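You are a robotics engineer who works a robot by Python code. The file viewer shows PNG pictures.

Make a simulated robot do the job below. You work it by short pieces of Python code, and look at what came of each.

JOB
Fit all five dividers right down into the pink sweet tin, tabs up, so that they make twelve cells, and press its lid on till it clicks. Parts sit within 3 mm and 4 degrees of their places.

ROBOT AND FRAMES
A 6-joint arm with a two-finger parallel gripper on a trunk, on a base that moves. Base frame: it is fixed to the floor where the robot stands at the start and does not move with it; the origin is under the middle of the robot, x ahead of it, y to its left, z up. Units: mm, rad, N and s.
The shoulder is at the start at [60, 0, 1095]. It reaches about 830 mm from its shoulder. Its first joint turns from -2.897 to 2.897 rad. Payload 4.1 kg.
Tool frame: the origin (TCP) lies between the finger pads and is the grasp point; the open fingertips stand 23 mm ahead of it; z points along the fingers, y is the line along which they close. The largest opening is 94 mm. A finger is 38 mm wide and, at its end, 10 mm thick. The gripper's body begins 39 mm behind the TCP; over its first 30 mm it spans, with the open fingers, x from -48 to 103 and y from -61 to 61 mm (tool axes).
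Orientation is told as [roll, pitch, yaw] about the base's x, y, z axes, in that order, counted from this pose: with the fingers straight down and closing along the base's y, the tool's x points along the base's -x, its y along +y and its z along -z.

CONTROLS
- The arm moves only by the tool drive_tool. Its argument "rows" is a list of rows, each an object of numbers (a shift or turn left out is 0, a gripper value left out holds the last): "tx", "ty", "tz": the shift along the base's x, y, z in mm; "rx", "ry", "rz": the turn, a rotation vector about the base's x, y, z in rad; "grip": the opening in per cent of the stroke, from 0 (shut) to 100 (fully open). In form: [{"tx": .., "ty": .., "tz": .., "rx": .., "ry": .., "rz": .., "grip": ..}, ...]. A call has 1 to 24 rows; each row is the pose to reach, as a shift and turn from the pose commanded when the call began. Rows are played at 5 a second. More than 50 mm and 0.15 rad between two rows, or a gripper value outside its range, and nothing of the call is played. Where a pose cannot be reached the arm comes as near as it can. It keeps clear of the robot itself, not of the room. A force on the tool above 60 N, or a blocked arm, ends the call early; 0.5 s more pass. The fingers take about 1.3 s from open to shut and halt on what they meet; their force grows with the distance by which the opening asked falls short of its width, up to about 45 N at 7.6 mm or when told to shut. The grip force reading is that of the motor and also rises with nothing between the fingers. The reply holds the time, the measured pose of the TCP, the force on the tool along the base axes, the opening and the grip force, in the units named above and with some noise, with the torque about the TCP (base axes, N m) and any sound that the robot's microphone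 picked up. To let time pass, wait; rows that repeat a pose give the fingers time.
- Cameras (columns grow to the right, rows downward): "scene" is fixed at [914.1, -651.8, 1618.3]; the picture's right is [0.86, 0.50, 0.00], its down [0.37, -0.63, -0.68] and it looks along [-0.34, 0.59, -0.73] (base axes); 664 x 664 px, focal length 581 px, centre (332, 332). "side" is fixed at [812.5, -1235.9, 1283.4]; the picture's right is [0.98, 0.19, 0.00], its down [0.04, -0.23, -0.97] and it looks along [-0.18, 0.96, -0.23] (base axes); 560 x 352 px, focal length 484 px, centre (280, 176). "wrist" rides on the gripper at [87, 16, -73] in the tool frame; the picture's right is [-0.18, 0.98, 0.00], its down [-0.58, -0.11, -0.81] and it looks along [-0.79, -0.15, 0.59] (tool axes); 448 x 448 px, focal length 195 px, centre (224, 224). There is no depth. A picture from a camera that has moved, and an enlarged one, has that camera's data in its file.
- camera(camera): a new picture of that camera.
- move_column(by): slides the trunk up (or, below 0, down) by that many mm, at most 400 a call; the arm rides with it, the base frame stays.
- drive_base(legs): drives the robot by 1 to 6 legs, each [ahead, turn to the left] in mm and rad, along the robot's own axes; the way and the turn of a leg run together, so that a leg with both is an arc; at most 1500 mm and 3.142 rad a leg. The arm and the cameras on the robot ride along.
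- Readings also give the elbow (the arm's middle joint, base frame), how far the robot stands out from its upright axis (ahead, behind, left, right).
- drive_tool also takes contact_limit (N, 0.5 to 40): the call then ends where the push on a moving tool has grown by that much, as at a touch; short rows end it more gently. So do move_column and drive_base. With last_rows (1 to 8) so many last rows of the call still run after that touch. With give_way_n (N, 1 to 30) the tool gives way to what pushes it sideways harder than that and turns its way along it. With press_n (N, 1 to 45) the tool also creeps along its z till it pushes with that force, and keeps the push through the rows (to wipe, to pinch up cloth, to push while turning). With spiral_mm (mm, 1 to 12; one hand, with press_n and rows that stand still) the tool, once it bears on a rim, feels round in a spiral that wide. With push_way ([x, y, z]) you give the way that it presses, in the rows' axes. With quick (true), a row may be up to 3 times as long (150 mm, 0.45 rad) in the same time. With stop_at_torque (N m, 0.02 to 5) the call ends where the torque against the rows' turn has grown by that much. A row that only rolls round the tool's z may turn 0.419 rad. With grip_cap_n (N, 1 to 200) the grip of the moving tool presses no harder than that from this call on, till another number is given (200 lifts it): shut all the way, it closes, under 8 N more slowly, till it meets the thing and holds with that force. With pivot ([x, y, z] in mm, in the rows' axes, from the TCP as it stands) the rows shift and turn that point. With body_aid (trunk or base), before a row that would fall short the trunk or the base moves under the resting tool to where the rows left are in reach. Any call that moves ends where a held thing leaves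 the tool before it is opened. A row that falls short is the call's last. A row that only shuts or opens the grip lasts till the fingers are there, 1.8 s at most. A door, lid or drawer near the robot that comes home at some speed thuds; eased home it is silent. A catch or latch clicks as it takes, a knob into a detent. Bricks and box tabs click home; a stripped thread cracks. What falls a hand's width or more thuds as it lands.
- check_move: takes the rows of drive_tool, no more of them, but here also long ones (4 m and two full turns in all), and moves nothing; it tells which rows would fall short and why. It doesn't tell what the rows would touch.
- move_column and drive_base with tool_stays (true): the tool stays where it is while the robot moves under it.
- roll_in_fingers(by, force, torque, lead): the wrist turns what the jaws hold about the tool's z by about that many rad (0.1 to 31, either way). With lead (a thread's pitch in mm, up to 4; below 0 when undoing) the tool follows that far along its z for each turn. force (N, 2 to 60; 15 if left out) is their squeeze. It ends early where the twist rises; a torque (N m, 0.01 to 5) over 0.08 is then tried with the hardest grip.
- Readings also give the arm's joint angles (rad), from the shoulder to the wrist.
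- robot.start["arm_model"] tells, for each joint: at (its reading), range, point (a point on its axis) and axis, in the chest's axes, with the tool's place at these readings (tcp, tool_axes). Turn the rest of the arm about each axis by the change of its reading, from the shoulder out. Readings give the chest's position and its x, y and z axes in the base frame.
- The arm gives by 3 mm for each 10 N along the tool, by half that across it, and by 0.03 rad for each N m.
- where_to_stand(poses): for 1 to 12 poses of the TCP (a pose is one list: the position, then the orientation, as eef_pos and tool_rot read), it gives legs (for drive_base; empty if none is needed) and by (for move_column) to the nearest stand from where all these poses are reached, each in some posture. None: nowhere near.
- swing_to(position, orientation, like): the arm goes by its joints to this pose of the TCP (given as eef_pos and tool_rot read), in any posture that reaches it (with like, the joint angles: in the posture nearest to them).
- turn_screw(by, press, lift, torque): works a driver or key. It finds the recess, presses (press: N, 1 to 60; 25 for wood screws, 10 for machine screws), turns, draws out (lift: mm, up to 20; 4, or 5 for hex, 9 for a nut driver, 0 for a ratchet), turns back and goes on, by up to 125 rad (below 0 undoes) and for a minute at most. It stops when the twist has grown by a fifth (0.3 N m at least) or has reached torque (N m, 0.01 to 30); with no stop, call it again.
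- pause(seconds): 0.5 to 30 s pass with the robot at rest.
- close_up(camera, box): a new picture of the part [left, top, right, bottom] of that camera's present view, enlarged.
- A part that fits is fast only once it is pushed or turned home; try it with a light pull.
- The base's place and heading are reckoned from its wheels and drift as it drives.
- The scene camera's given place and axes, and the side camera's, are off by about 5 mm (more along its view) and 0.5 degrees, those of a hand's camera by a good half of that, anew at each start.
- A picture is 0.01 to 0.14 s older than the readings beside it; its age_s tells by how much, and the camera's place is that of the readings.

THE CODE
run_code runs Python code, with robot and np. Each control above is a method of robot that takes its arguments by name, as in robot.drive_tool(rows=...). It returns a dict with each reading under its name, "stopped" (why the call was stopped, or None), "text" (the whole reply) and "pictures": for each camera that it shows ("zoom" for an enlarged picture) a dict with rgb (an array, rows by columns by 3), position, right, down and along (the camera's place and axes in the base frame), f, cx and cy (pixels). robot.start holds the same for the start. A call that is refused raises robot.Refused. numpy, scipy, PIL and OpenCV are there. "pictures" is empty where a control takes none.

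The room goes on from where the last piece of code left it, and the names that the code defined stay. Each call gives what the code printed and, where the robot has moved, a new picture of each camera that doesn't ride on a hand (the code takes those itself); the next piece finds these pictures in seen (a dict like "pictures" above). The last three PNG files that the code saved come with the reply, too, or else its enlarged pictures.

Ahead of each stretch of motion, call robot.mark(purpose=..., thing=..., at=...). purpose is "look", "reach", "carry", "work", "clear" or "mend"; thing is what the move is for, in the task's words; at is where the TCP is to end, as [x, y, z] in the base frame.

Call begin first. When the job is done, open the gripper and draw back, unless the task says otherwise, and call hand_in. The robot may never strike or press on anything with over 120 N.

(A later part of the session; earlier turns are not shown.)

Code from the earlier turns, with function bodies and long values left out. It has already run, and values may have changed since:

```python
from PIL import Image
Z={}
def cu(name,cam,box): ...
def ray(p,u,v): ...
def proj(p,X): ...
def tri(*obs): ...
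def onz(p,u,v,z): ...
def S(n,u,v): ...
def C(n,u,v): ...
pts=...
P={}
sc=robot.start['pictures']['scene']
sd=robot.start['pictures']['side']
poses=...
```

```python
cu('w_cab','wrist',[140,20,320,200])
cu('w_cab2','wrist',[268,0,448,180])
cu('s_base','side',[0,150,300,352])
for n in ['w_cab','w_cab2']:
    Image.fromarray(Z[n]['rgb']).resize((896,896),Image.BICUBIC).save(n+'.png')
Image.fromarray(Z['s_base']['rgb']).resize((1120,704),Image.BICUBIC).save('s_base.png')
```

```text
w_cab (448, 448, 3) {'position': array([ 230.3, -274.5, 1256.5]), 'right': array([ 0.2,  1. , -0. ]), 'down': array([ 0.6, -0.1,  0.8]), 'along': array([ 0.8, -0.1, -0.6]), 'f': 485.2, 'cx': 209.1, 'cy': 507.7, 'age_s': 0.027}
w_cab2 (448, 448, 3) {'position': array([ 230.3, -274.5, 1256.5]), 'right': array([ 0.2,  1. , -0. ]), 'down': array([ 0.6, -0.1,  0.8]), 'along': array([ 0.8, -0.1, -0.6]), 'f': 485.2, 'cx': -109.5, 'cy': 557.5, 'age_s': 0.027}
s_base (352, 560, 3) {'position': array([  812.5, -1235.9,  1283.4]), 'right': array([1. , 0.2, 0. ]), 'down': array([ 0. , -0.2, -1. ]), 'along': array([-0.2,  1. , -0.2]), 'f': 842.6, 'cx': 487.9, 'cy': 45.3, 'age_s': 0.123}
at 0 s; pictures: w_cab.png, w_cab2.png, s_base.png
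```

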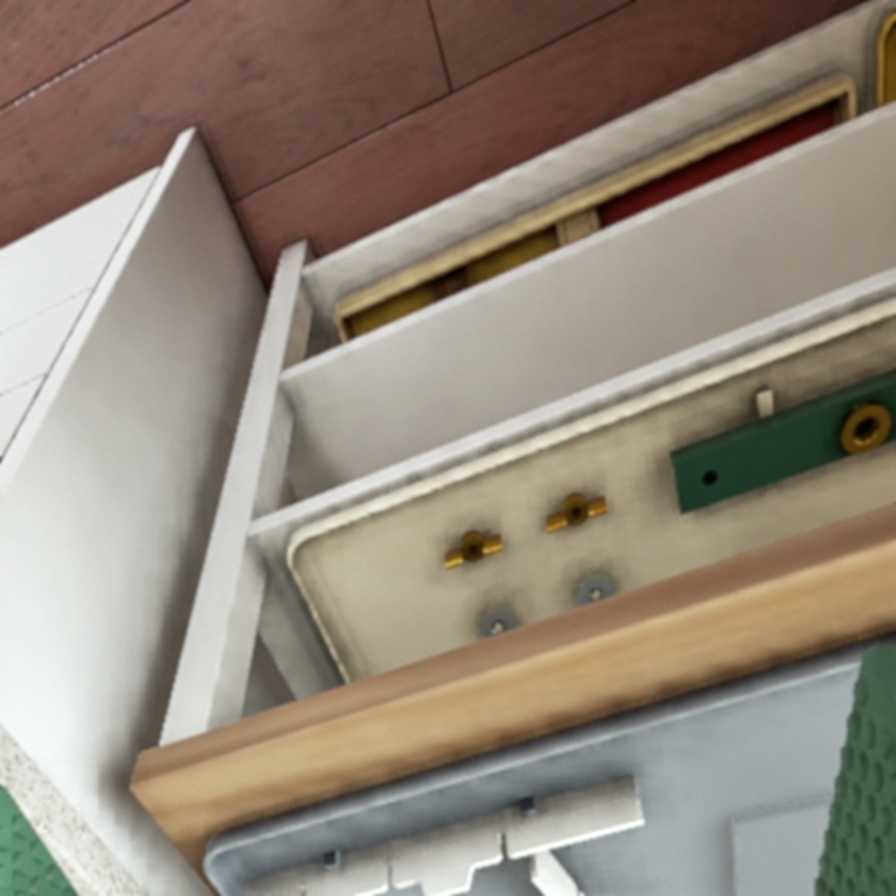

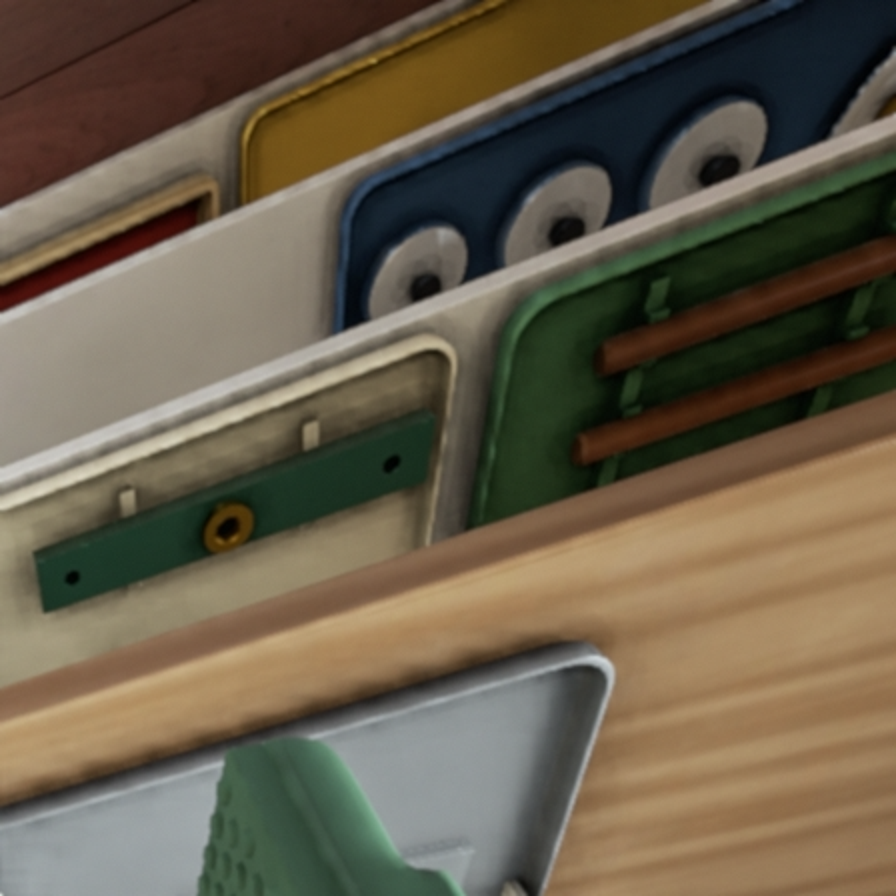

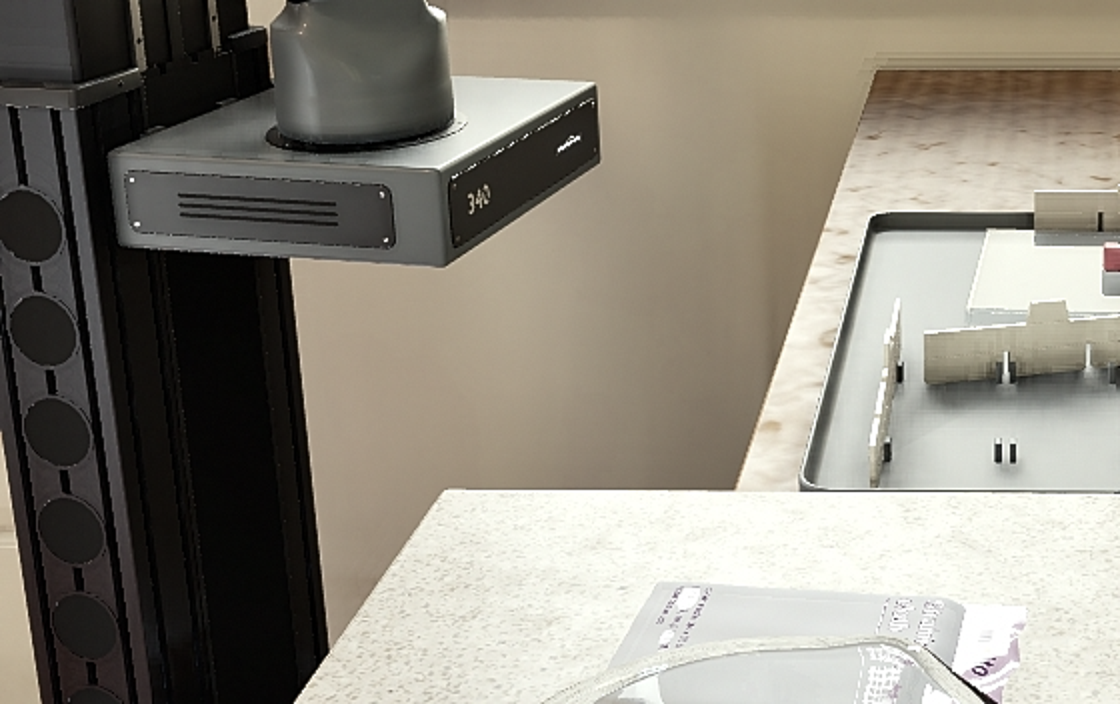

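```python
cu('w_t1','wrist',[180,168,290,258])
cu('w_t2','wrist',[358,170,448,260])
for n in ['w_t1','w_t2']:
    Image.fromarray(Z[n]['rgb']).resize((896,896),Image.BICUBIC).save(n+'.png')
```

```text
w_t1 (448, 448, 3) {'position': array([ 230.3, -274.5, 1256.5]), 'right': array([ 0.2,  1. , -0. ]), 'down': array([ 0.6, -0.1,  0.8]), 'along': array([ 0.8, -0.1, -0.6]), 'f': 793.9, 'cx': 179.2, 'cy': 268.8, 'age_s': 0.027}
w_t2 (448, 448, 3) {'position': array([ 230.3, -274.5, 1256.5]), 'right': array([ 0.2,  1. , -0. ]), 'down': array([ 0.6, -0.1,  0.8]), 'along': array([ 0.8, -0.1, -0.6]), 'f': 970.3, 'cx': -667.0, 'cy': 268.8, 'age_s': 0.027}
at 0 s; pictures: w_t1.png, w_t2.png
```

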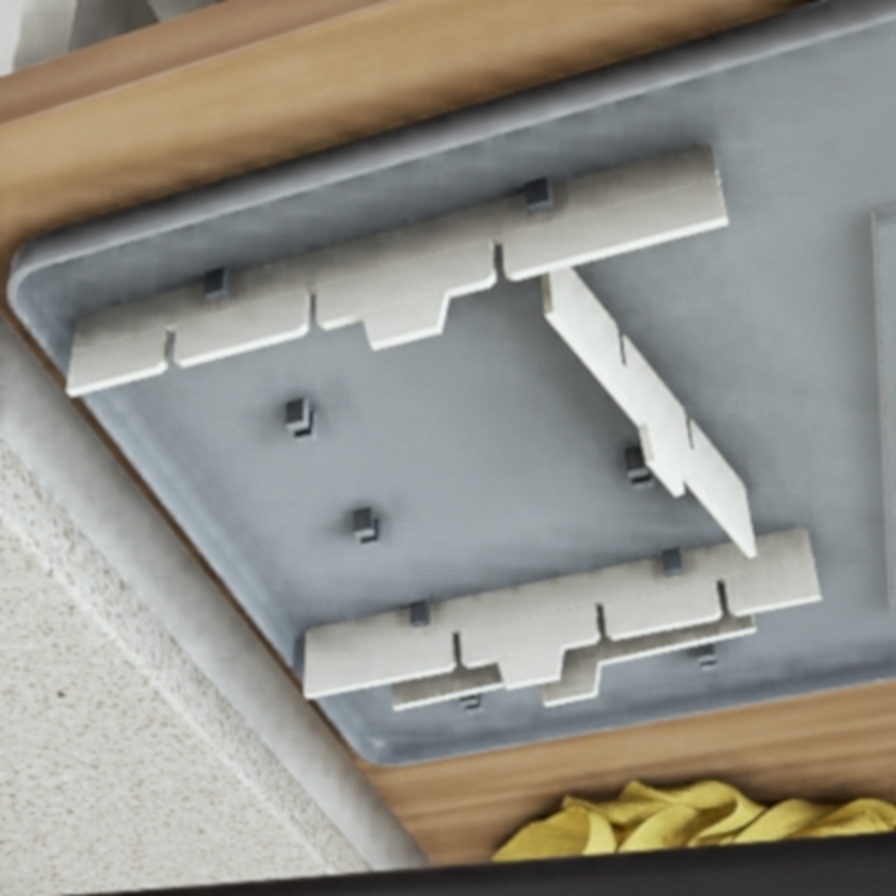

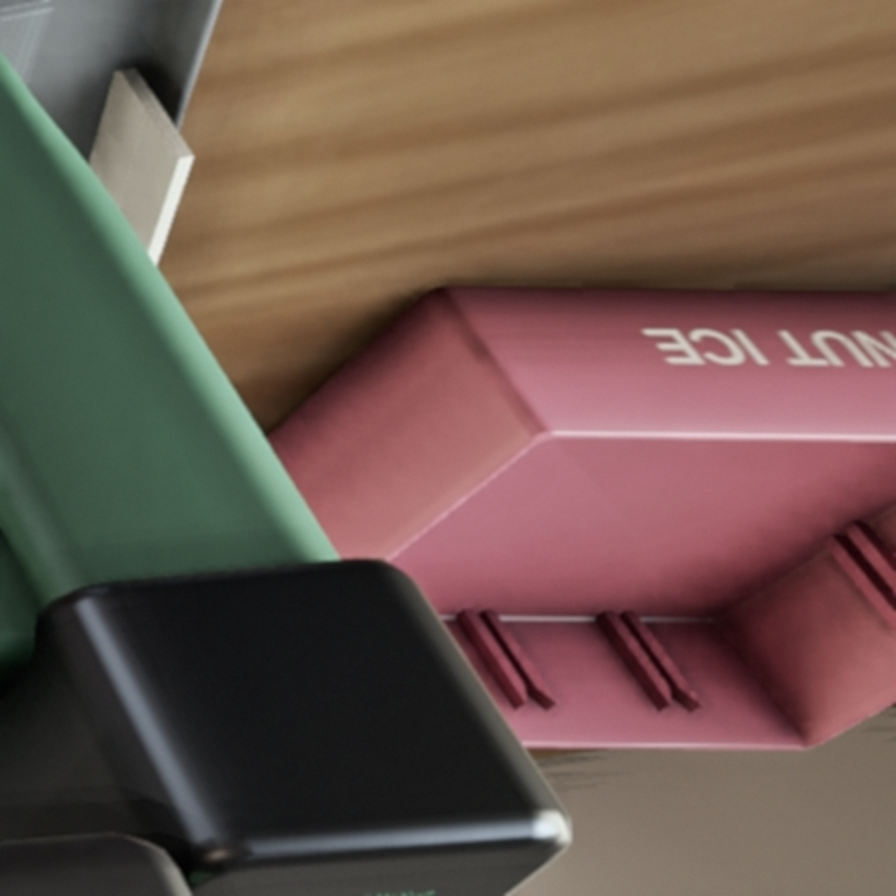

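```python
from scipy.optimize import least_squares
from scipy.spatial.transform import Rotation as Rot
def W(n,u,v): return (Z[n],u/2,v/2)
obs={k:list(v) for k,v in pts.items()}
add={'L_far':W('w_t1',728,220),'L_near':W('w_t1',69,393),'L_tabfar':W('w_t1',443,331),'L_tabnear':W('w_t1',373,347),
'R_far':W('w_t1',821,598),'R_near':W('w_t1',306,696),'R_tabfar':W('w_t1',559,679),'R_tabnear':W('w_t1',507,687),
'S_far':W('w_t1',755,629),'S_near':W('w_t1',393,709),'S_tabfar':W('w_t1',598,696),'S_tabnear':W('w_t1',545,705),
'mid_tl':W('w_t1',549,315),'mid_tr':W('w_t1',752,556),'tinA':W('w_t2',545,432),'tinC':W('w_t2',808,748),'far_tl':W('w_t2',187,155)}
for k,v in add.items(): obs[k].append(v)
def camid(p):
    if abs(p['position'][0]-914.1)<.2 and abs(p['position'][1]+651.8)<.2: return 0
    if abs(p['position'][0]-812.5)<.2 and abs(p['position'][1]+1235.9)<.2: return 1
    return 2
e0=np.array(robot.start['eef_pos'])
known={'f_p_m':(e0+[-18,47,-23],[S('g_sd',625,572),C('g_sc',503,266),C('w_fr',81,53)]),
'f_p_p':(e0+[18,47,-23],[S('g_sd',815,577),C('g_sc',603,306),C('w_fr',47,226)]),
'f_m_m':(e0+[-18,-47,-23],[C('w_fl',300,48)]),
'f_m_p':(e0+[18,-47,-23],[S('g_sd',561,642),C('g_sc',321,508),C('w_fl',400,193)])}
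def corr(p,c):
    # c: 3 rot (cam axes), 3 trans (cam axes)
    Rc=np.stack([p['right'],p['down'],p['along']],1)
    U,_,Vt=np.linalg.svd(Rc);Rc=U@Vt
    R2=Rc@Rot.from_rotvec(c[:3]).as_matrix()
    q=dict(p);q['right'],q['down'],q['along']=R2.T;q['position']=p['position']+Rc@c[3:]
    return q
names=list(obs);kn=list(known)
groups=[['far_tl','far_tr','mid_tl','mid_tr','L_far','L_near','R_far','R_near','S_far','S_near'],['tinA','tinB','tinC','tinD'],['lid_nl','lid_nr','lid_fl'],[k for k in names if 'tab' in k]]
def res(x):
    cs=x[:18].reshape(3,6);X=dict(zip(names+kn,x[18:].reshape(-1,3)));r=[]
    for k in names+kn:
        for p,u,v in (obs[k] if k in obs else known[k][1]):
            q=corr(p,cs[camid(p)]);d=np.linalg.norm(X[k]-q['position'])
            r+=list((proj(q,X[k])-[u,v])*d/p['f']/0.6)
    for k in kn: r+=list((X[k]-known[k][0])/1.0)
    for g in groups:
        z=np.array([X[k][2] for k in g]);r+=list((z-z.mean())/0.3)
    for i,(sr,st) in enumerate([(.5,5),(.5,5),(.3,3)]):
        r+=list(cs[i,:3]/np.radians(sr));r+=list(cs[i,3:]/[st,st,st*1.6])
    return np.array(r)
x0=np.concatenate([np.zeros(18)]+[P[k] for k in names]+[known[k][0] for k in kn])
sol=least_squares(res,x0,loss='soft_l1',x_scale=np.concatenate([np.tile([.01,.01,.01,5,5,5],3),np.ones(len(x0)-18)*5]))
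CS=sol.x[:18].reshape(3,6);Q=dict(zip(names+kn,sol.x[18:].reshape(-1,3)))
print(sol.cost,np.degrees(CS[:,:3]).round(2).tolist(),CS[:,3:])
for k in Q:
    print(k,Q[k],[np.round((proj(corr(p,CS[camid(p)]),Q[k])-[u,v])*np.linalg.norm(Q[k]-p['position'])/p['f'],1).tolist() for p,u,v in (obs[k] if k in obs else known[k][1])])
for a,b in [('tinA','tinB'),('tinB','tinC'),('tinC','tinD'),('tinD','tinA'),('far_tl','far_tr'),('mid_tl','mid_tr'),('L_near','L_far'),('R_near','R_far'),('S_near','S_far'),('lid_nl','lid_nr'),('lid_nl','lid_fl')]:
    d=Q[b]-Q[a];print(a,b,round(np.linalg.norm(d),1),round(np.degrees(np.arctan2(d[1],d[0])),1))
```

```text
17.511657697506273 [[0.68, -0.41, 0.02], [-0.09, -0.07, 0.14], [0.13, -0.09, 0.02]] [[-2.9 -2.5 -0.6]
 [ 0.5 -1.6  4.4]
 [-1.2 -4.6  7.7]]
tinA [723.8 144.3 915.8] [[-0.7, 0.3], [0.2, -0.0], [0.2, 0.5]]
tinB [768.7 359.5 915.9] [[0.1, -0.1], [-0.0, 0.4]]
tinC [927.8 327.4 916. ] [[0.3, 0.2], [-0.2, -0.0], [0.0, -0.2]]
tinD [882.4 110.3 915.8] [[-0.4, -0.1], [0.5, -0.2]]
tinDb [883.  110.  861.9] [[0.4, 0.2], [-0.6, -0.1]]
far_tl [616.1  21.7 898.2] [[-0.1, -0.2], [-0.0, -0.0], [-0.0, 0.2]]
far_tr [771.2  48.3 898.3] [[0.0, -0.1], [-0.0, 0.2]]
far_tabl [683.2  33.2 912.3] [[-0.4, -0.2], [0.5, -0.0]]
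far_tabr [704.4  37.  912.3] [[-0.1, -0.0], [0.1, -0.0]]
far_br [770.6  48.  864.5] [[-0.0, -0.0], [0.1, 0.0]]
mid_tl [ 595.6 -285.   898.4] [[0.0, 0.1], [0.1, 0.1], [0.0, -0.3]]
mid_tr [ 739.5 -221.3  898.3] [[-0.0, 0.4], [-0.2, -0.1], [0.3, 0.2]]
mid_tabl [ 657.6 -257.2  912.4] [[-0.1, -0.2], [0.2, 0.3]]
mid_tabr [ 677.6 -248.6  912.3] [[0.0, 0.1], [-0.1, -0.1]]
mid_bl [ 597.2 -285.9  865. ] [[-0.0, -0.0], [0.0, 0.0]]
L_far [ 566.4 -230.3  898.3] [[0.0, -0.3], [0.1, -0.0], [-0.2, -0.0]]
L_near [ 603.6 -444.2  898.3] [[-0.1, 0.1], [-0.2, 0.1], [0.3, 0.2]]
L_tabfar [ 581.8 -317.6  912.3] [[0.0, -0.4], [0.6, -0.2], [-0.8, -0.4]]
L_tabnear [ 585.5 -339.   912.3] [[-0.0, -0.0], [0.0, 0.0], [0.0, 0.0]]
R_far [ 772.4 -194.9  898.3] [[0.1, 0.0], [0.0, -0.2], [-0.1, -0.2]]
R_near [ 809.6 -409.1  898.3] [[-0.0, -0.2], [-0.0, 0.4], [0.0, 0.4]]
R_tabfar [ 790.7 -300.1  912.4] [[0.4, -0.1], [-0.0, -0.1], [-0.4, -0.4]]
R_tabnear [ 794.4 -321.3  912.3] [[-0.1, 0.0], [-0.0, 0.0], [0.1, 0.2]]
S_far [ 791.3 -220.   898.2] [[0.1, -0.1], [-0.2, 0.1], [-0.1, 0.3]]
S_near [ 826.7 -373.9  898.3] [[-0.1, -0.0], [0.0, 0.3], [0.2, 0.1]]
S_tabfar [ 806.5 -285.6  912.4] [[0.4, -0.1], [0.0, -0.3], [-0.4, -0.7]]
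S_tabnear [ 811.3 -307.1  912.4] [[-0.0, 0.3], [-0.1, -0.1], [0.3, 0.0]]
lid_nl [ 601.  -180.4  875.1] [[-0.2, -0.3], [0.3, 0.4]]
lid_nr [ 830.7 -157.8  874.9] [[0.3, 0.5], [-0.5, -1.3]]
lid_fl [584.2 -10.3 875.1] [[0.1, -0.1], [-0.0, 0.2]]
f_p_m [ 298.1 -242.7 1160.1] [[0.2, -0.0], [-0.2, 0.2], [0.0, 0.1]]
f_p_p [ 335.1 -242.7 1160.2] [[-0.5, -0.4], [0.2, 0.3], [-0.0, -0.1]]
f_m_m [ 298.1 -337.7 1160.1] [[0.2, 0.0]]
f_m_p [ 334.7 -337.6 1159.9] [[0.0, -0.0], [-0.0, -0.1], [0.1, -0.1]]
tinA tinB 219.8 78.2
tinB tinC 162.3 -11.4
tinC tinD 221.8 -101.8
tinD tinA 162.2 167.9
far_tl far_tr 157.4 9.8
mid_tl mid_tr 157.3 23.9
L_near L_far 217.2 99.8
R_near R_far 217.4 99.8
S_near S_far 158.0 102.9
lid_nl lid_nr 230.8 5.6
lid_nl lid_fl 170.9 95.7
at 0 s; pictures: none, as the robot has not moved
```

```python
def K(p): return corr(p,CS[camid(p)])
def onplane(p,u,v,P0,n):
    o,d=ray(p,u,v);return o+d*((P0-o)@n)/(d@n)
def along(p,u,v,a,b,off=0):
    e=(b-a);e[2]=0;e/=np.linalg.norm(e);n=np.array([-e[1],e[0],0])
    X=onplane(K(p),u,v,a+off*n,n);return np.array([(X-a)@e,X[2]])
for u,v in [(171,330),(313,290),(498,242),(373,347),(443,331),(364,319),(448,296)]: print('L',along(*W('w_t1',u,v),Q['L_near'],Q['L_far'],1.5))
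for u,v in [(457,632),(601,604),(722,581),(507,687),(559,679)]: print('R',along(*W('w_t1',u,v),Q['R_near'],Q['R_far'],1.5))
for u,v in [(418,956),(434,956),(652,956),(668,956),(498,823),(594,823),(486,883),(606,883)]: print('far',along(*S('s_far',u,v-704),Q['far_tl'],Q['far_tr'],-1.5))
for u,v in [(222,292),(235,293),(429,312),(443,313)]: print('mid',along(*C('d_mid',u,v),Q['mid_tl'],Q['mid_tr'],-1.5))
for u,v in [(506,1002),(572,1130)]: print('S',along(*S('s_right',u,v-704),Q['S_near'],Q['S_far'],1.5))
cu('tinL','scene',[462,228,542,308])
cu('tinF','scene',[525,225,610,310])
cu('s_tinF','side',[345,168,411,209])
for n in ['tinL','tinF']: Image.fromarray(Z[n]['rgb']).save(n+'.png')
Image.fromarray(Z['s_tinF']['rgb']).resize((1120,704),Image.BICUBIC).save('s_tinF.png')
```

```text
L [ 36.7 883.1]
L [ 87.  882.4]
L [148.7 883.4]
L [107.4 914. ]
L [129.8 914.8]
L [104.5 901.2]
L [131.9 900.8]
R [ 69.2 881.7]
R [131.4 882.1]
R [181.1 882.6]
R [ 89.4 913. ]
R [111.2 913.8]
far [ 49.7 881.1]
far [ 53.4 881.1]
far [103.4 881.3]
far [107.  881.3]
far [ 67.5 913. ]
far [ 89.4 913. ]
far [ 65.  898.7]
far [ 92.4 898.8]
mid [ 50.4 882.2]
mid [ 53.8 882.3]
mid [103.7 882.2]
mid [107.2 882.3]
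S [107.1 881.7]
S [ 52.4 882.1]
tinL (664, 664, 3) {'position': array([ 914.1, -651.8, 1618.3]), 'right': array([0.9, 0.5, 0. ]), 'down': array([ 0.4, -0.6, -0.7]), 'along': array([-0.3,  0.6, -0.7]), 'f': 4821.5, 'cx': -1079.0, 'cy': 863.2, 'age_s': 0.086}
tinF (664, 664, 3) {'position': array([ 914.1, -651.8, 1618.3]), 'right': array([0.9, 0.5, 0. ]), 'down': array([ 0.4, -0.6, -0.7]), 'along': array([-0.3,  0.6, -0.7]), 'f': 4537.9, 'cx': -1507.7, 'cy': 835.9, 'age_s': 0.086}
s_tinF (352, 560, 3) {'position': array([  812.5, -1235.9,  1283.4]), 'right': array([1. , 0.2, 0. ]), 'down': array([ 0. , -0.2, -1. ]), 'along': array([-0.2,  1. , -0.2]), 'f': 4102.9, 'cx': -551.5, 'cy': 69.9, 'age_s': 0.123}
at 0 s; pictures: tinL.png, tinF.png, s_tinF.png
```

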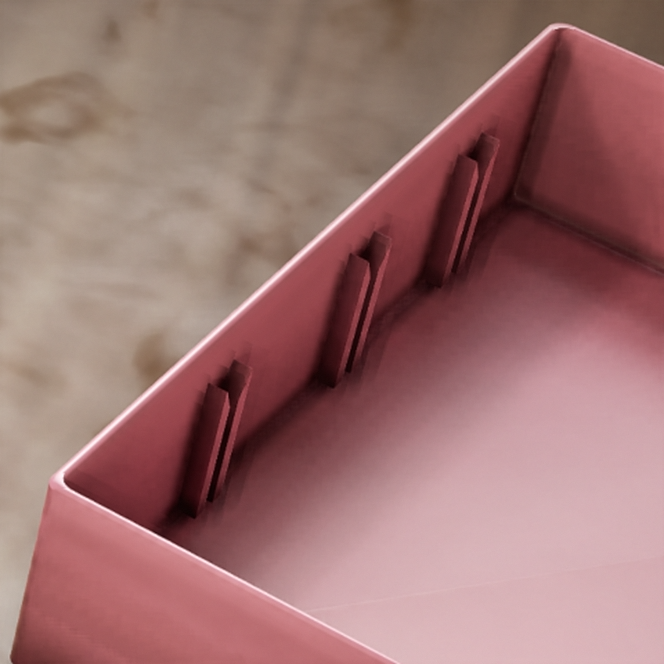

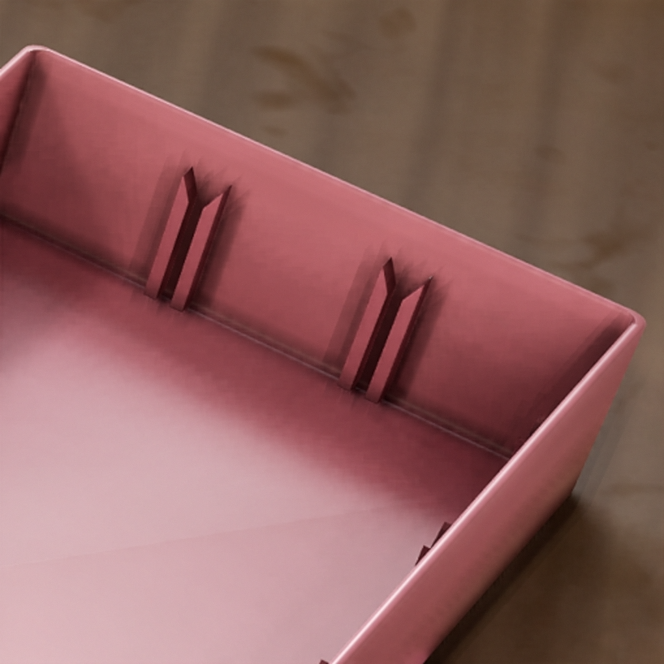

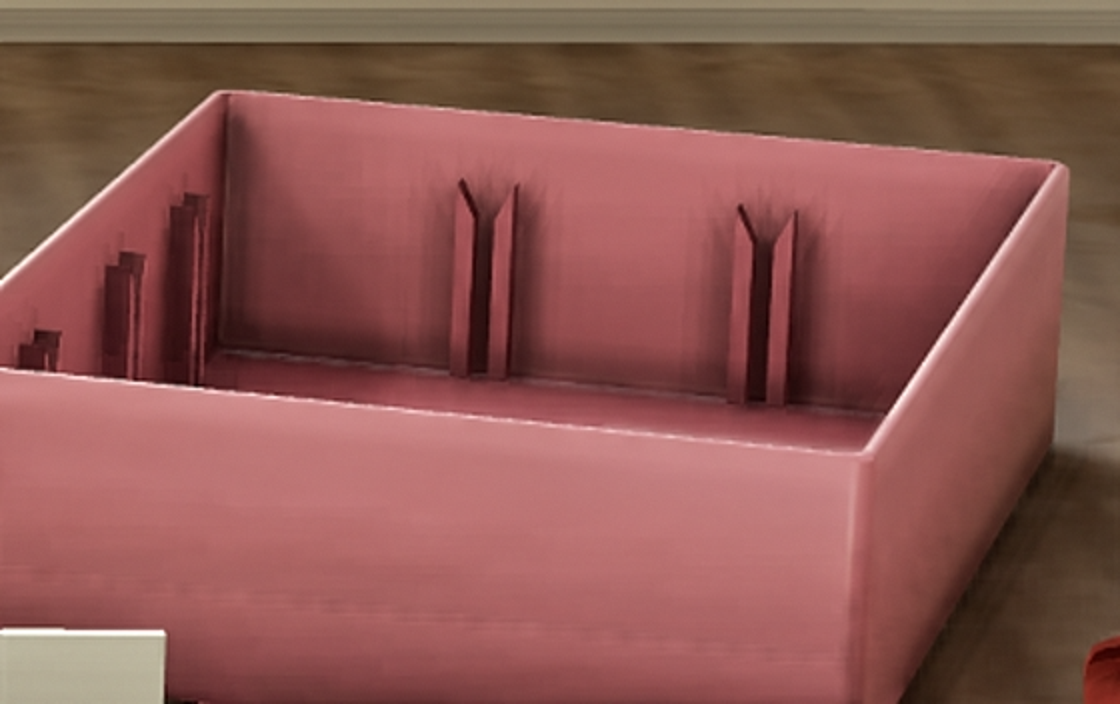

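```python
for u,v in [(222,388),(249,366),(364,258),(388,236),(474,159),(496,138),(197,517),(336,386),(441,286)]: print('left wall',along(*C('tinL',u,v),Q['tinA'],Q['tinB'],-5.5))
for u,v in [(459,181),(515,186),(473,218),(492,220),(737,205),(794,211),(753,242),(772,244),(468,376),(488,378)]: print('far wall',along(*S('s_tinF',u,v),Q['tinB'],Q['tinC'],-5.5))
for u,v in [(183,175),(222,192),(381,265),(422,283)]: print('far wall sc',along(*C('tinF',u,v),Q['tinB'],Q['tinC'],-5.5))
n=np.array([np.cos(np.radians(9.8)),np.sin(np.radians(9.8)),0]);t=np.array([-n[1],n[0],0])
def uv(X): return np.array([X@n,X@t,X[2]])
Ks=K(sc)
print('table',uv(onz(Ks,158,541,862)),uv(onz(Ks,388,153,862)),uv(onz(K(Z['base']),283,636,862)))
wc=K(Z['w_cab'])
print('table corner wrist',uv(onz(wc,131/2,788/2,862)))
print('leg foot',uv(onz(wc,283/2,250/2,0)),uv(onz(wc,308/2,239/2,0)),'counter foot',uv(onz(wc,193/2,127/2,0)))
for u,v in [(302,270),(281,378),(249,528),(896,0),(896,108),(896,280)]:
    print('shelf',[uv(onplane(wc,u/2,v/2,uu*n,n)) for uu in (480,)])
for z in [190,200,210,220]:
    print(z,[onz(K(Z['base']),u,v,z) for u,v in [(48,310),(70,358),(330,74),(350,513),(550,178),(352,487),(72,316),(73,285)]])
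print('wall',uv(onz(K(Z['base']),330,35,0)),uv(onz(K(Z['base']),595,105,0)))
print('chest',[tri((K(a[0]),a[1],a[2]),(K(b[0]),b[1],b[2])) for a,b in [((sc,241,186),S('s_base',597,83)),((sc,147,259),S('s_base',442,170)),((sc,153,289),S('s_base',444,266))]])
for k in ['tinA','tinB','tinC','tinD','L_tabfar','R_tabfar','S_tabfar','mid_tabl','far_tabl']: print(k,uv(Q[k]))
```

```text
left wall [ 63.9 904.4]
left wall [ 75.7 903.3]
left wall [125.4 904.3]
left wall [136.2 904.3]
left wall [175.9 903.6]
left wall [186.1 903.9]
left wall [ 68.  862.3]
left wall [129.6 862.6]
left wall [178.2 863.3]
far wall [ 48.6 903.5]
far wall [ 59.5 903.5]
far wall [ 51.6 896.4]
far wall [ 55.3 896.3]
far wall [102.1 903.6]
far wall [112.9 903.4]
far wall [105.5 896.6]
far wall [109.1 896.6]
far wall [ 52.  864.6]
far wall [ 55.9 864.6]
far wall sc [ 48.4 902.8]
far wall sc [ 59. 903.]
far wall sc [101.7 902.6]
far wall sc [112.4 902.8]
table [ 446.3 -569.5  862. ] [441.9 509.7 862. ] [ 443.3 -568.3  862. ]
table corner wrist [ 439.9 -565.   862. ]
leg foot [ 454.  -566.4    0. ] [ 454.8 -537.8    0. ] counter foot [ 336.6 -603.8    0. ]
shelf [array([ 480. , -558.3,  -14.5])]
shelf [array([ 480. , -556.8,  266. ])]
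shelf [array([ 480., -558.,  532.])]
shelf [array([480. ,  27.4,  12.8])]
shelf [array([480. , -41. , 265.9])]
shelf [array([ 480. , -115.4,  541.1])]
190 [array([-288.8, -183.7,  190. ]), array([-218.3, -216.5,  190. ]), array([-260. ,  259.2,  190. ]), array([ 170. , -204.7,  190. ]), array([ 87.3, 258.9, 190. ]), array([ 152.6, -181.2,  190. ]), array([-259.1, -175.9,  190. ]), array([-290.9, -145. ,  190. ])]
200 [array([-280.4, -187. ,  200. ]), array([-210.4, -219.5,  200. ]), array([-251.9,  252.8,  200. ]), array([ 175.2, -207.8,  200. ]), array([ 93.1, 252.6, 200. ]), array([ 157.9, -184.5,  200. ]), array([-250.9, -179.2,  200. ]), array([-282.5, -148.5,  200. ])]
210 [array([-272. , -190.3,  210. ]), array([-202.5, -222.6,  210. ]), array([-243.7,  246.4,  210. ]), array([ 180.4, -211. ,  210. ]), array([ 98.8, 246.2, 210. ]), array([ 163.2, -187.8,  210. ]), array([-242.8, -182.5,  210. ]), array([-274.1, -152.1,  210. ])]
220 [array([-263.6, -193.6,  220. ]), array([-194.6, -225.6,  220. ]), array([-235.5,  240.1,  220. ]), array([ 185.6, -214.1,  220. ]), array([104.6, 239.8, 220. ]), array([ 168.5, -191.1,  220. ]), array([-234.6, -185.9,  220. ]), array([-265.7, -155.6,  220. ])]
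wall [-387.5  515.9    0. ] [ 44.  523.8   0. ]
chest [(array([181.5, 190. , 927.2]), [1.8, 1.8]), (array([178.7, -98.2, 926.7]), [0.3, 0.3]), (array([ 175. , -101.7,  851.2]), [0.7, 0.7])]
tinA [737.8  19.  915.8]
tinB [818.6 223.4 915.9]
tinC [970.  164.7 916. ]
tinD [888.3 -41.5 915.8]
L_tabfar [ 519.3 -412.   912.3]
R_tabfar [ 728.  -430.3  912.4]
S_tabfar [ 746.1 -418.7  912.4]
mid_tabl [ 604.2 -365.4  912.4]
far_tabl [678.9 -83.5 912.3]
at 0 s; pictures: none, as the robot has not moved
```

```python
R0=np.diag([-1.,1,-1])
def Rtool(yaw,lean=0):  # degrees; lean>0: fingers point out along the yaw direction
    return Rot.from_euler('z',yaw,degrees=True).as_matrix()@Rot.from_euler('y',-lean,degrees=True).as_matrix()@R0
def Rof(rpy): return Rot.from_euler('xyz',rpy).as_matrix()@R0
def row(p0,Ra,p,Rb,grip=None):
    d=np.array(p)-p0;rv=Rot.from_matrix(Rb@Ra.T).as_rotvec()
    r=dict(tx=float(d[0]),ty=float(d[1]),tz=float(d[2]),rx=float(rv[0]),ry=float(rv[1]),rz=float(rv[2]))
    if grip is not None: r['grip']=float(grip)
    return r
print(Rtool(0,15)[:,2])
ub,vb=186,-45
tests={'Lpick':(519,-423,915,-90,15),'Lplace':(874,69,915,68.5,15),'Lplace_hi':(874,69,985,68.5,15),'LplaceV':(875,73,915,68.5,0),'LplaceV_hi':(875,73,985,68.5,0),'Rpick':(728,-441,919,90,0),'Rpick_hi':(728,-441,990,90,0),'Rplace':(825,93,985,68.5,0),
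'Spick':(747,-430,915,-87,0),'Spick_hi':(747,-430,985,-87,0),'s2':(862,112,985,-21.5,0),'s3':(876,160,985,-21.5,15),'s3lo':(876,160,915,-21.5,15),'lid':(854,91,975,68.5,0)}
for k,(u,v,z,yaw,lean) in tests.items():
    r=robot.check_move(rows=[row(e0,R0,[u-ub,v-vb,z],Rtool(yaw,lean))])
    print(k,r['text'].replace('\n',' | '))
```

```text
[ 0.3  0.  -1. ]
Lpick every row is in reach
Lplace every row is in reach
Lplace_hi every row is in reach
LplaceV every row is in reach
LplaceV_hi every row is in reach
Rpick every row is in reach
Rpick_hi every row is in reach
Rplace every row is in reach
Spick every row is in reach
Spick_hi every row is in reach
s2 every row is in reach
s3 every row is in reach
s3lo every row is in reach
lid every row is in reach
at 0 s; pictures: scene, side
```

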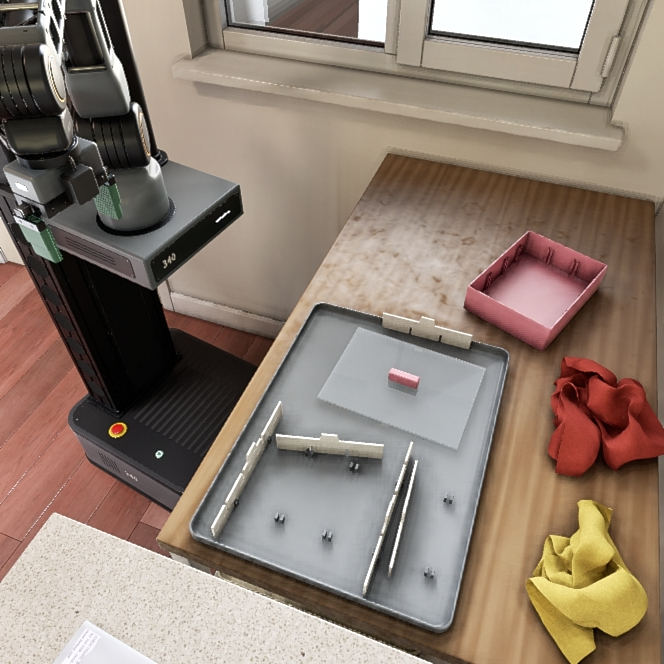

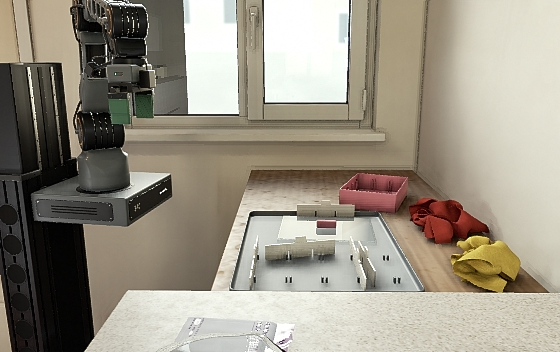

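```python
def sim(legs,s=(-0.2,0.1,0.005)):
    x,y,h=s;mx=0
    for a,th in legs:
        for i in range(50):
            x+=a/50*np.cos(h+th/100);y+=a/50*np.sin(h+th/100);h+=th/50
            for cy in (175,-175):
                c=np.array([x+195*np.cos(h)-cy*np.sin(h),y+195*np.sin(h)+cy*np.cos(h),0])
                mx=max(mx,c@n+60)
    return uv(np.array([x,y,0])),np.degrees(h),mx
legs=[[66,-0.24],[125,0.406]]
print(sim(legs))
robot.mark(purpose='reach',thing='long divider',at=[584,-328,915])
r=robot.drive_base(legs=legs)
print(r['text'])
```

```text
(array([184.6, -43.5,   0. ]), np.float64(9.79757829673707), np.float64(439.58722088938293))
t: 2.8
eef_pos: [542.8, -248.8, 1184.3]
tool_rot: [0.0, -0.001, 0.16]
force: [0.2, 0.4, 0.9]
ft_torque: [0.03, 0.01, -0.01]
gripper_width: 94.0
gripper_force: 0.0
joint angles: [0.846, 0.051, 0.0, 1.759, 0.0, 1.332, -0.846]
elbow: [279.2, -33.9, 1405.6]
trunk travel left (down, up): [-525.0, 65.0]
robot x, y, heading: [180.6, -15.0, 0.156]
stands out: [369.0, 258.0, 273.0, 352.0]
chest position: [182.2, -12.7, 1095.1]
chest axes: [[0.987, 0.1605, 0.0002], [-0.1605, 0.987, 0.0001], [-0.0002, -0.0001, 1.0]]
at 3 s; pictures: scene, side
```

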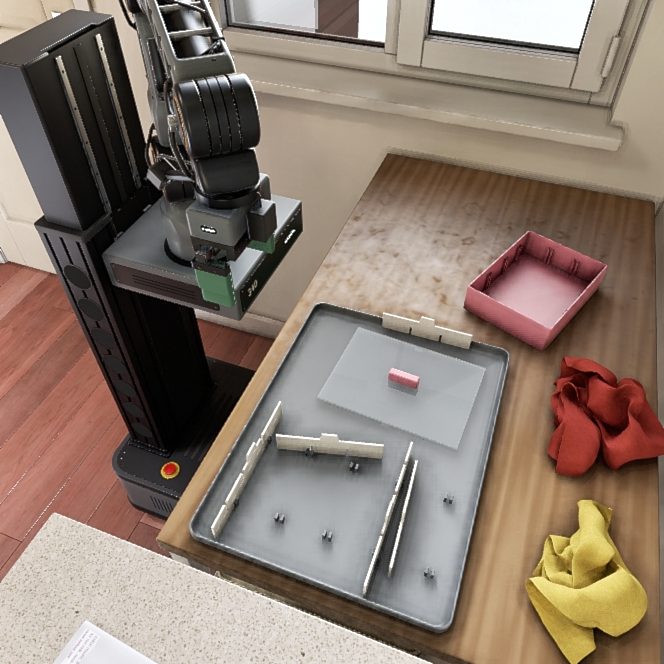

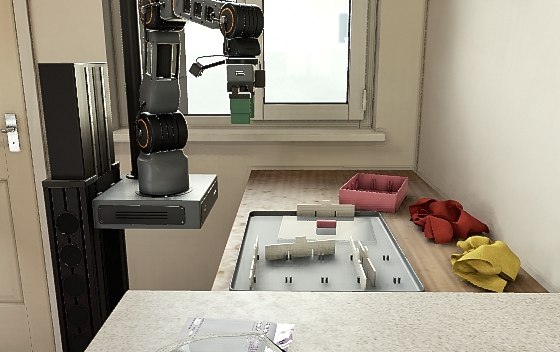

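```python
ST=r
def save2(n,k=2):
    im=Image.fromarray(Z[n]['rgb']);im.resize((im.width*k,im.height*k),Image.BICUBIC).save(n+'.png')
def cu(name,cam,box,k=None):
    r=robot.close_up(camera=cam,box=[int(b) for b in box])
    p=r['pictures']['zoom'];Z[name]=p
    save2(name,k or (1 if cam=='scene' else 2))
    return p
cu('g1_sc','scene',[180,205,290,315])
cu('g1_sd','side',[195,72,289,131])
w=robot.camera(camera='wrist');print(w['text']);Z['w1']=w['pictures']['wrist'];save2('w1')
print({a:b for a,b in Z['w1'].items() if a!='rgb'})
```

```text
taken
{'position': array([ 453.7, -246.1, 1255.5]), 'right': array([ 0.,  1., -0.]), 'down': array([ 0.6, -0. ,  0.8]), 'along': array([ 0.8, -0. , -0.6]), 'f': 194.9, 'cx': 224.0, 'cy': 224.0, 'age_s': 0.037}
at 3 s; pictures: g1_sc.png, g1_sd.png, w1.png
```

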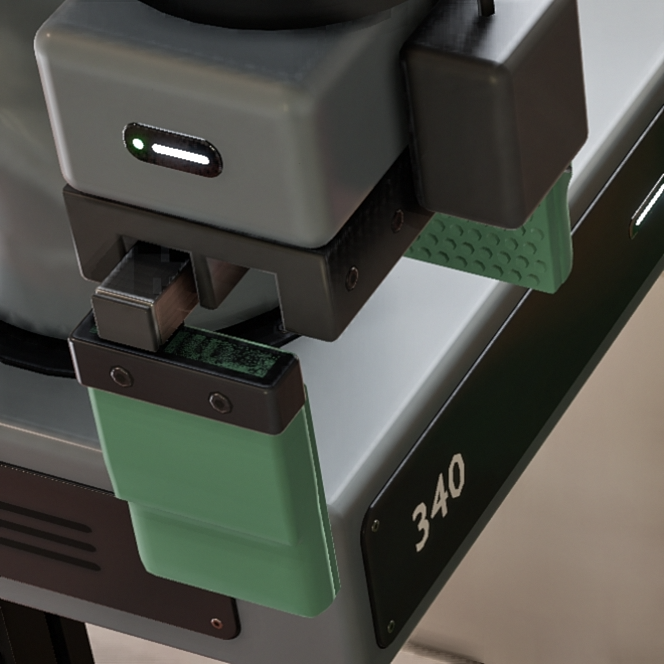

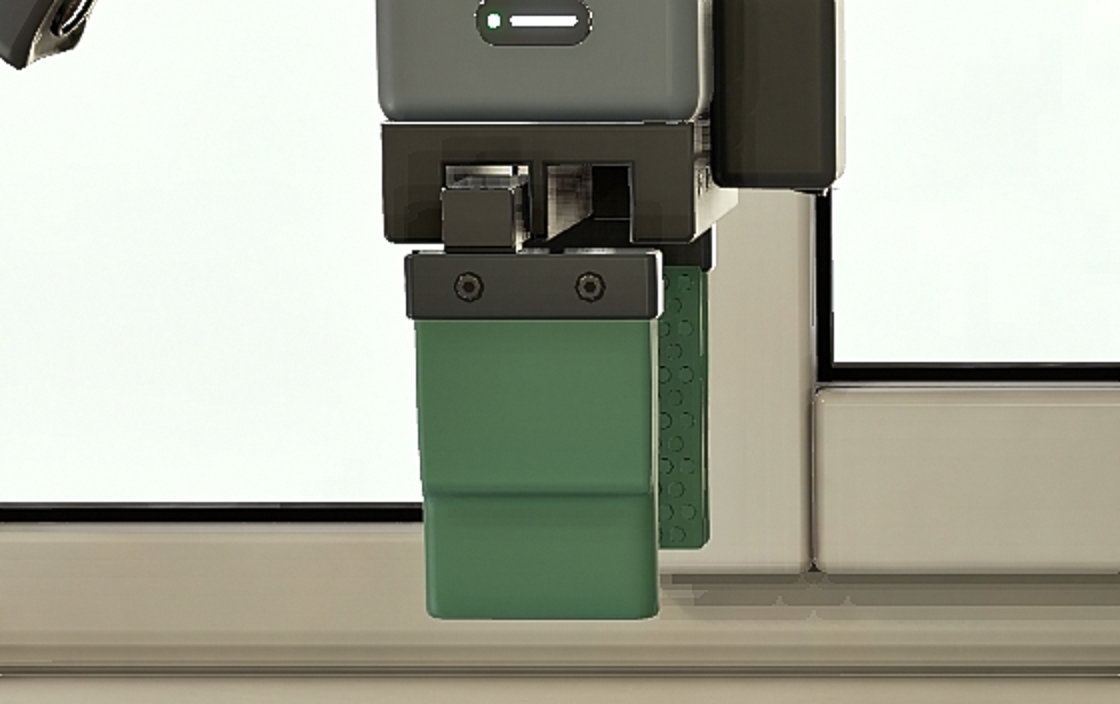

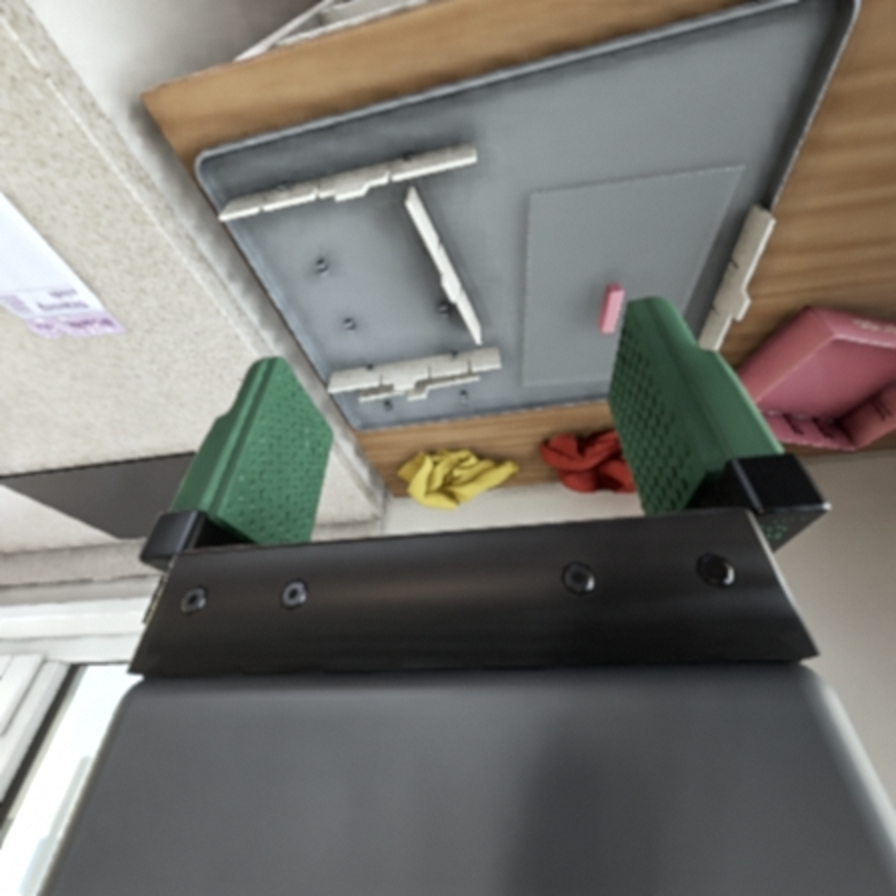

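```python
np.set_printoptions(precision=2,suppress=True,linewidth=150)
for i in range(5):
    w=robot.camera(camera='wrist');p=w['pictures']['wrist'];print(w.keys(),p['position'],p['along'].tolist(),p['right'].tolist())
print(robot.check_move(rows=[{'tz':0}]).keys())
cu('w1_L','wrist',[100,40,250,190])
cu('w1_R','wrist',[155,130,265,240])
cu('w1_T','wrist',[328,95,448,235])
```

```text
dict_keys(['stopped', 'text', 'taken', 'pictures']) [ 453.7 -246.1 1255.5] [0.8064, -0.019, -0.5911] [0.0232, 0.9997, -0.0007]
dict_keys(['stopped', 'text', 'taken', 'pictures']) [ 453.7 -246.1 1255.5] [0.8064, -0.019, -0.5911] [0.0232, 0.9997, -0.0007]
dict_keys(['stopped', 'text', 'taken', 'pictures']) [ 453.7 -246.1 1255.5] [0.8064, -0.019, -0.5911] [0.0232, 0.9997, -0.0007]
dict_keys(['stopped', 'text', 'taken', 'pictures']) [ 453.7 -246.1 1255.5] [0.8064, -0.019, -0.5911] [0.0232, 0.9997, -0.0007]
dict_keys(['stopped', 'text', 'taken', 'pictures']) [ 453.7 -246.1 1255.5] [0.8064, -0.019, -0.5911] [0.0232, 0.9997, -0.0007]
dict_keys(['stopped', 'text', 'every row is in reach', 'pictures'])
at 3 s; pictures: scene, side, w1_L.png, w1_R.png, w1_T.png
```

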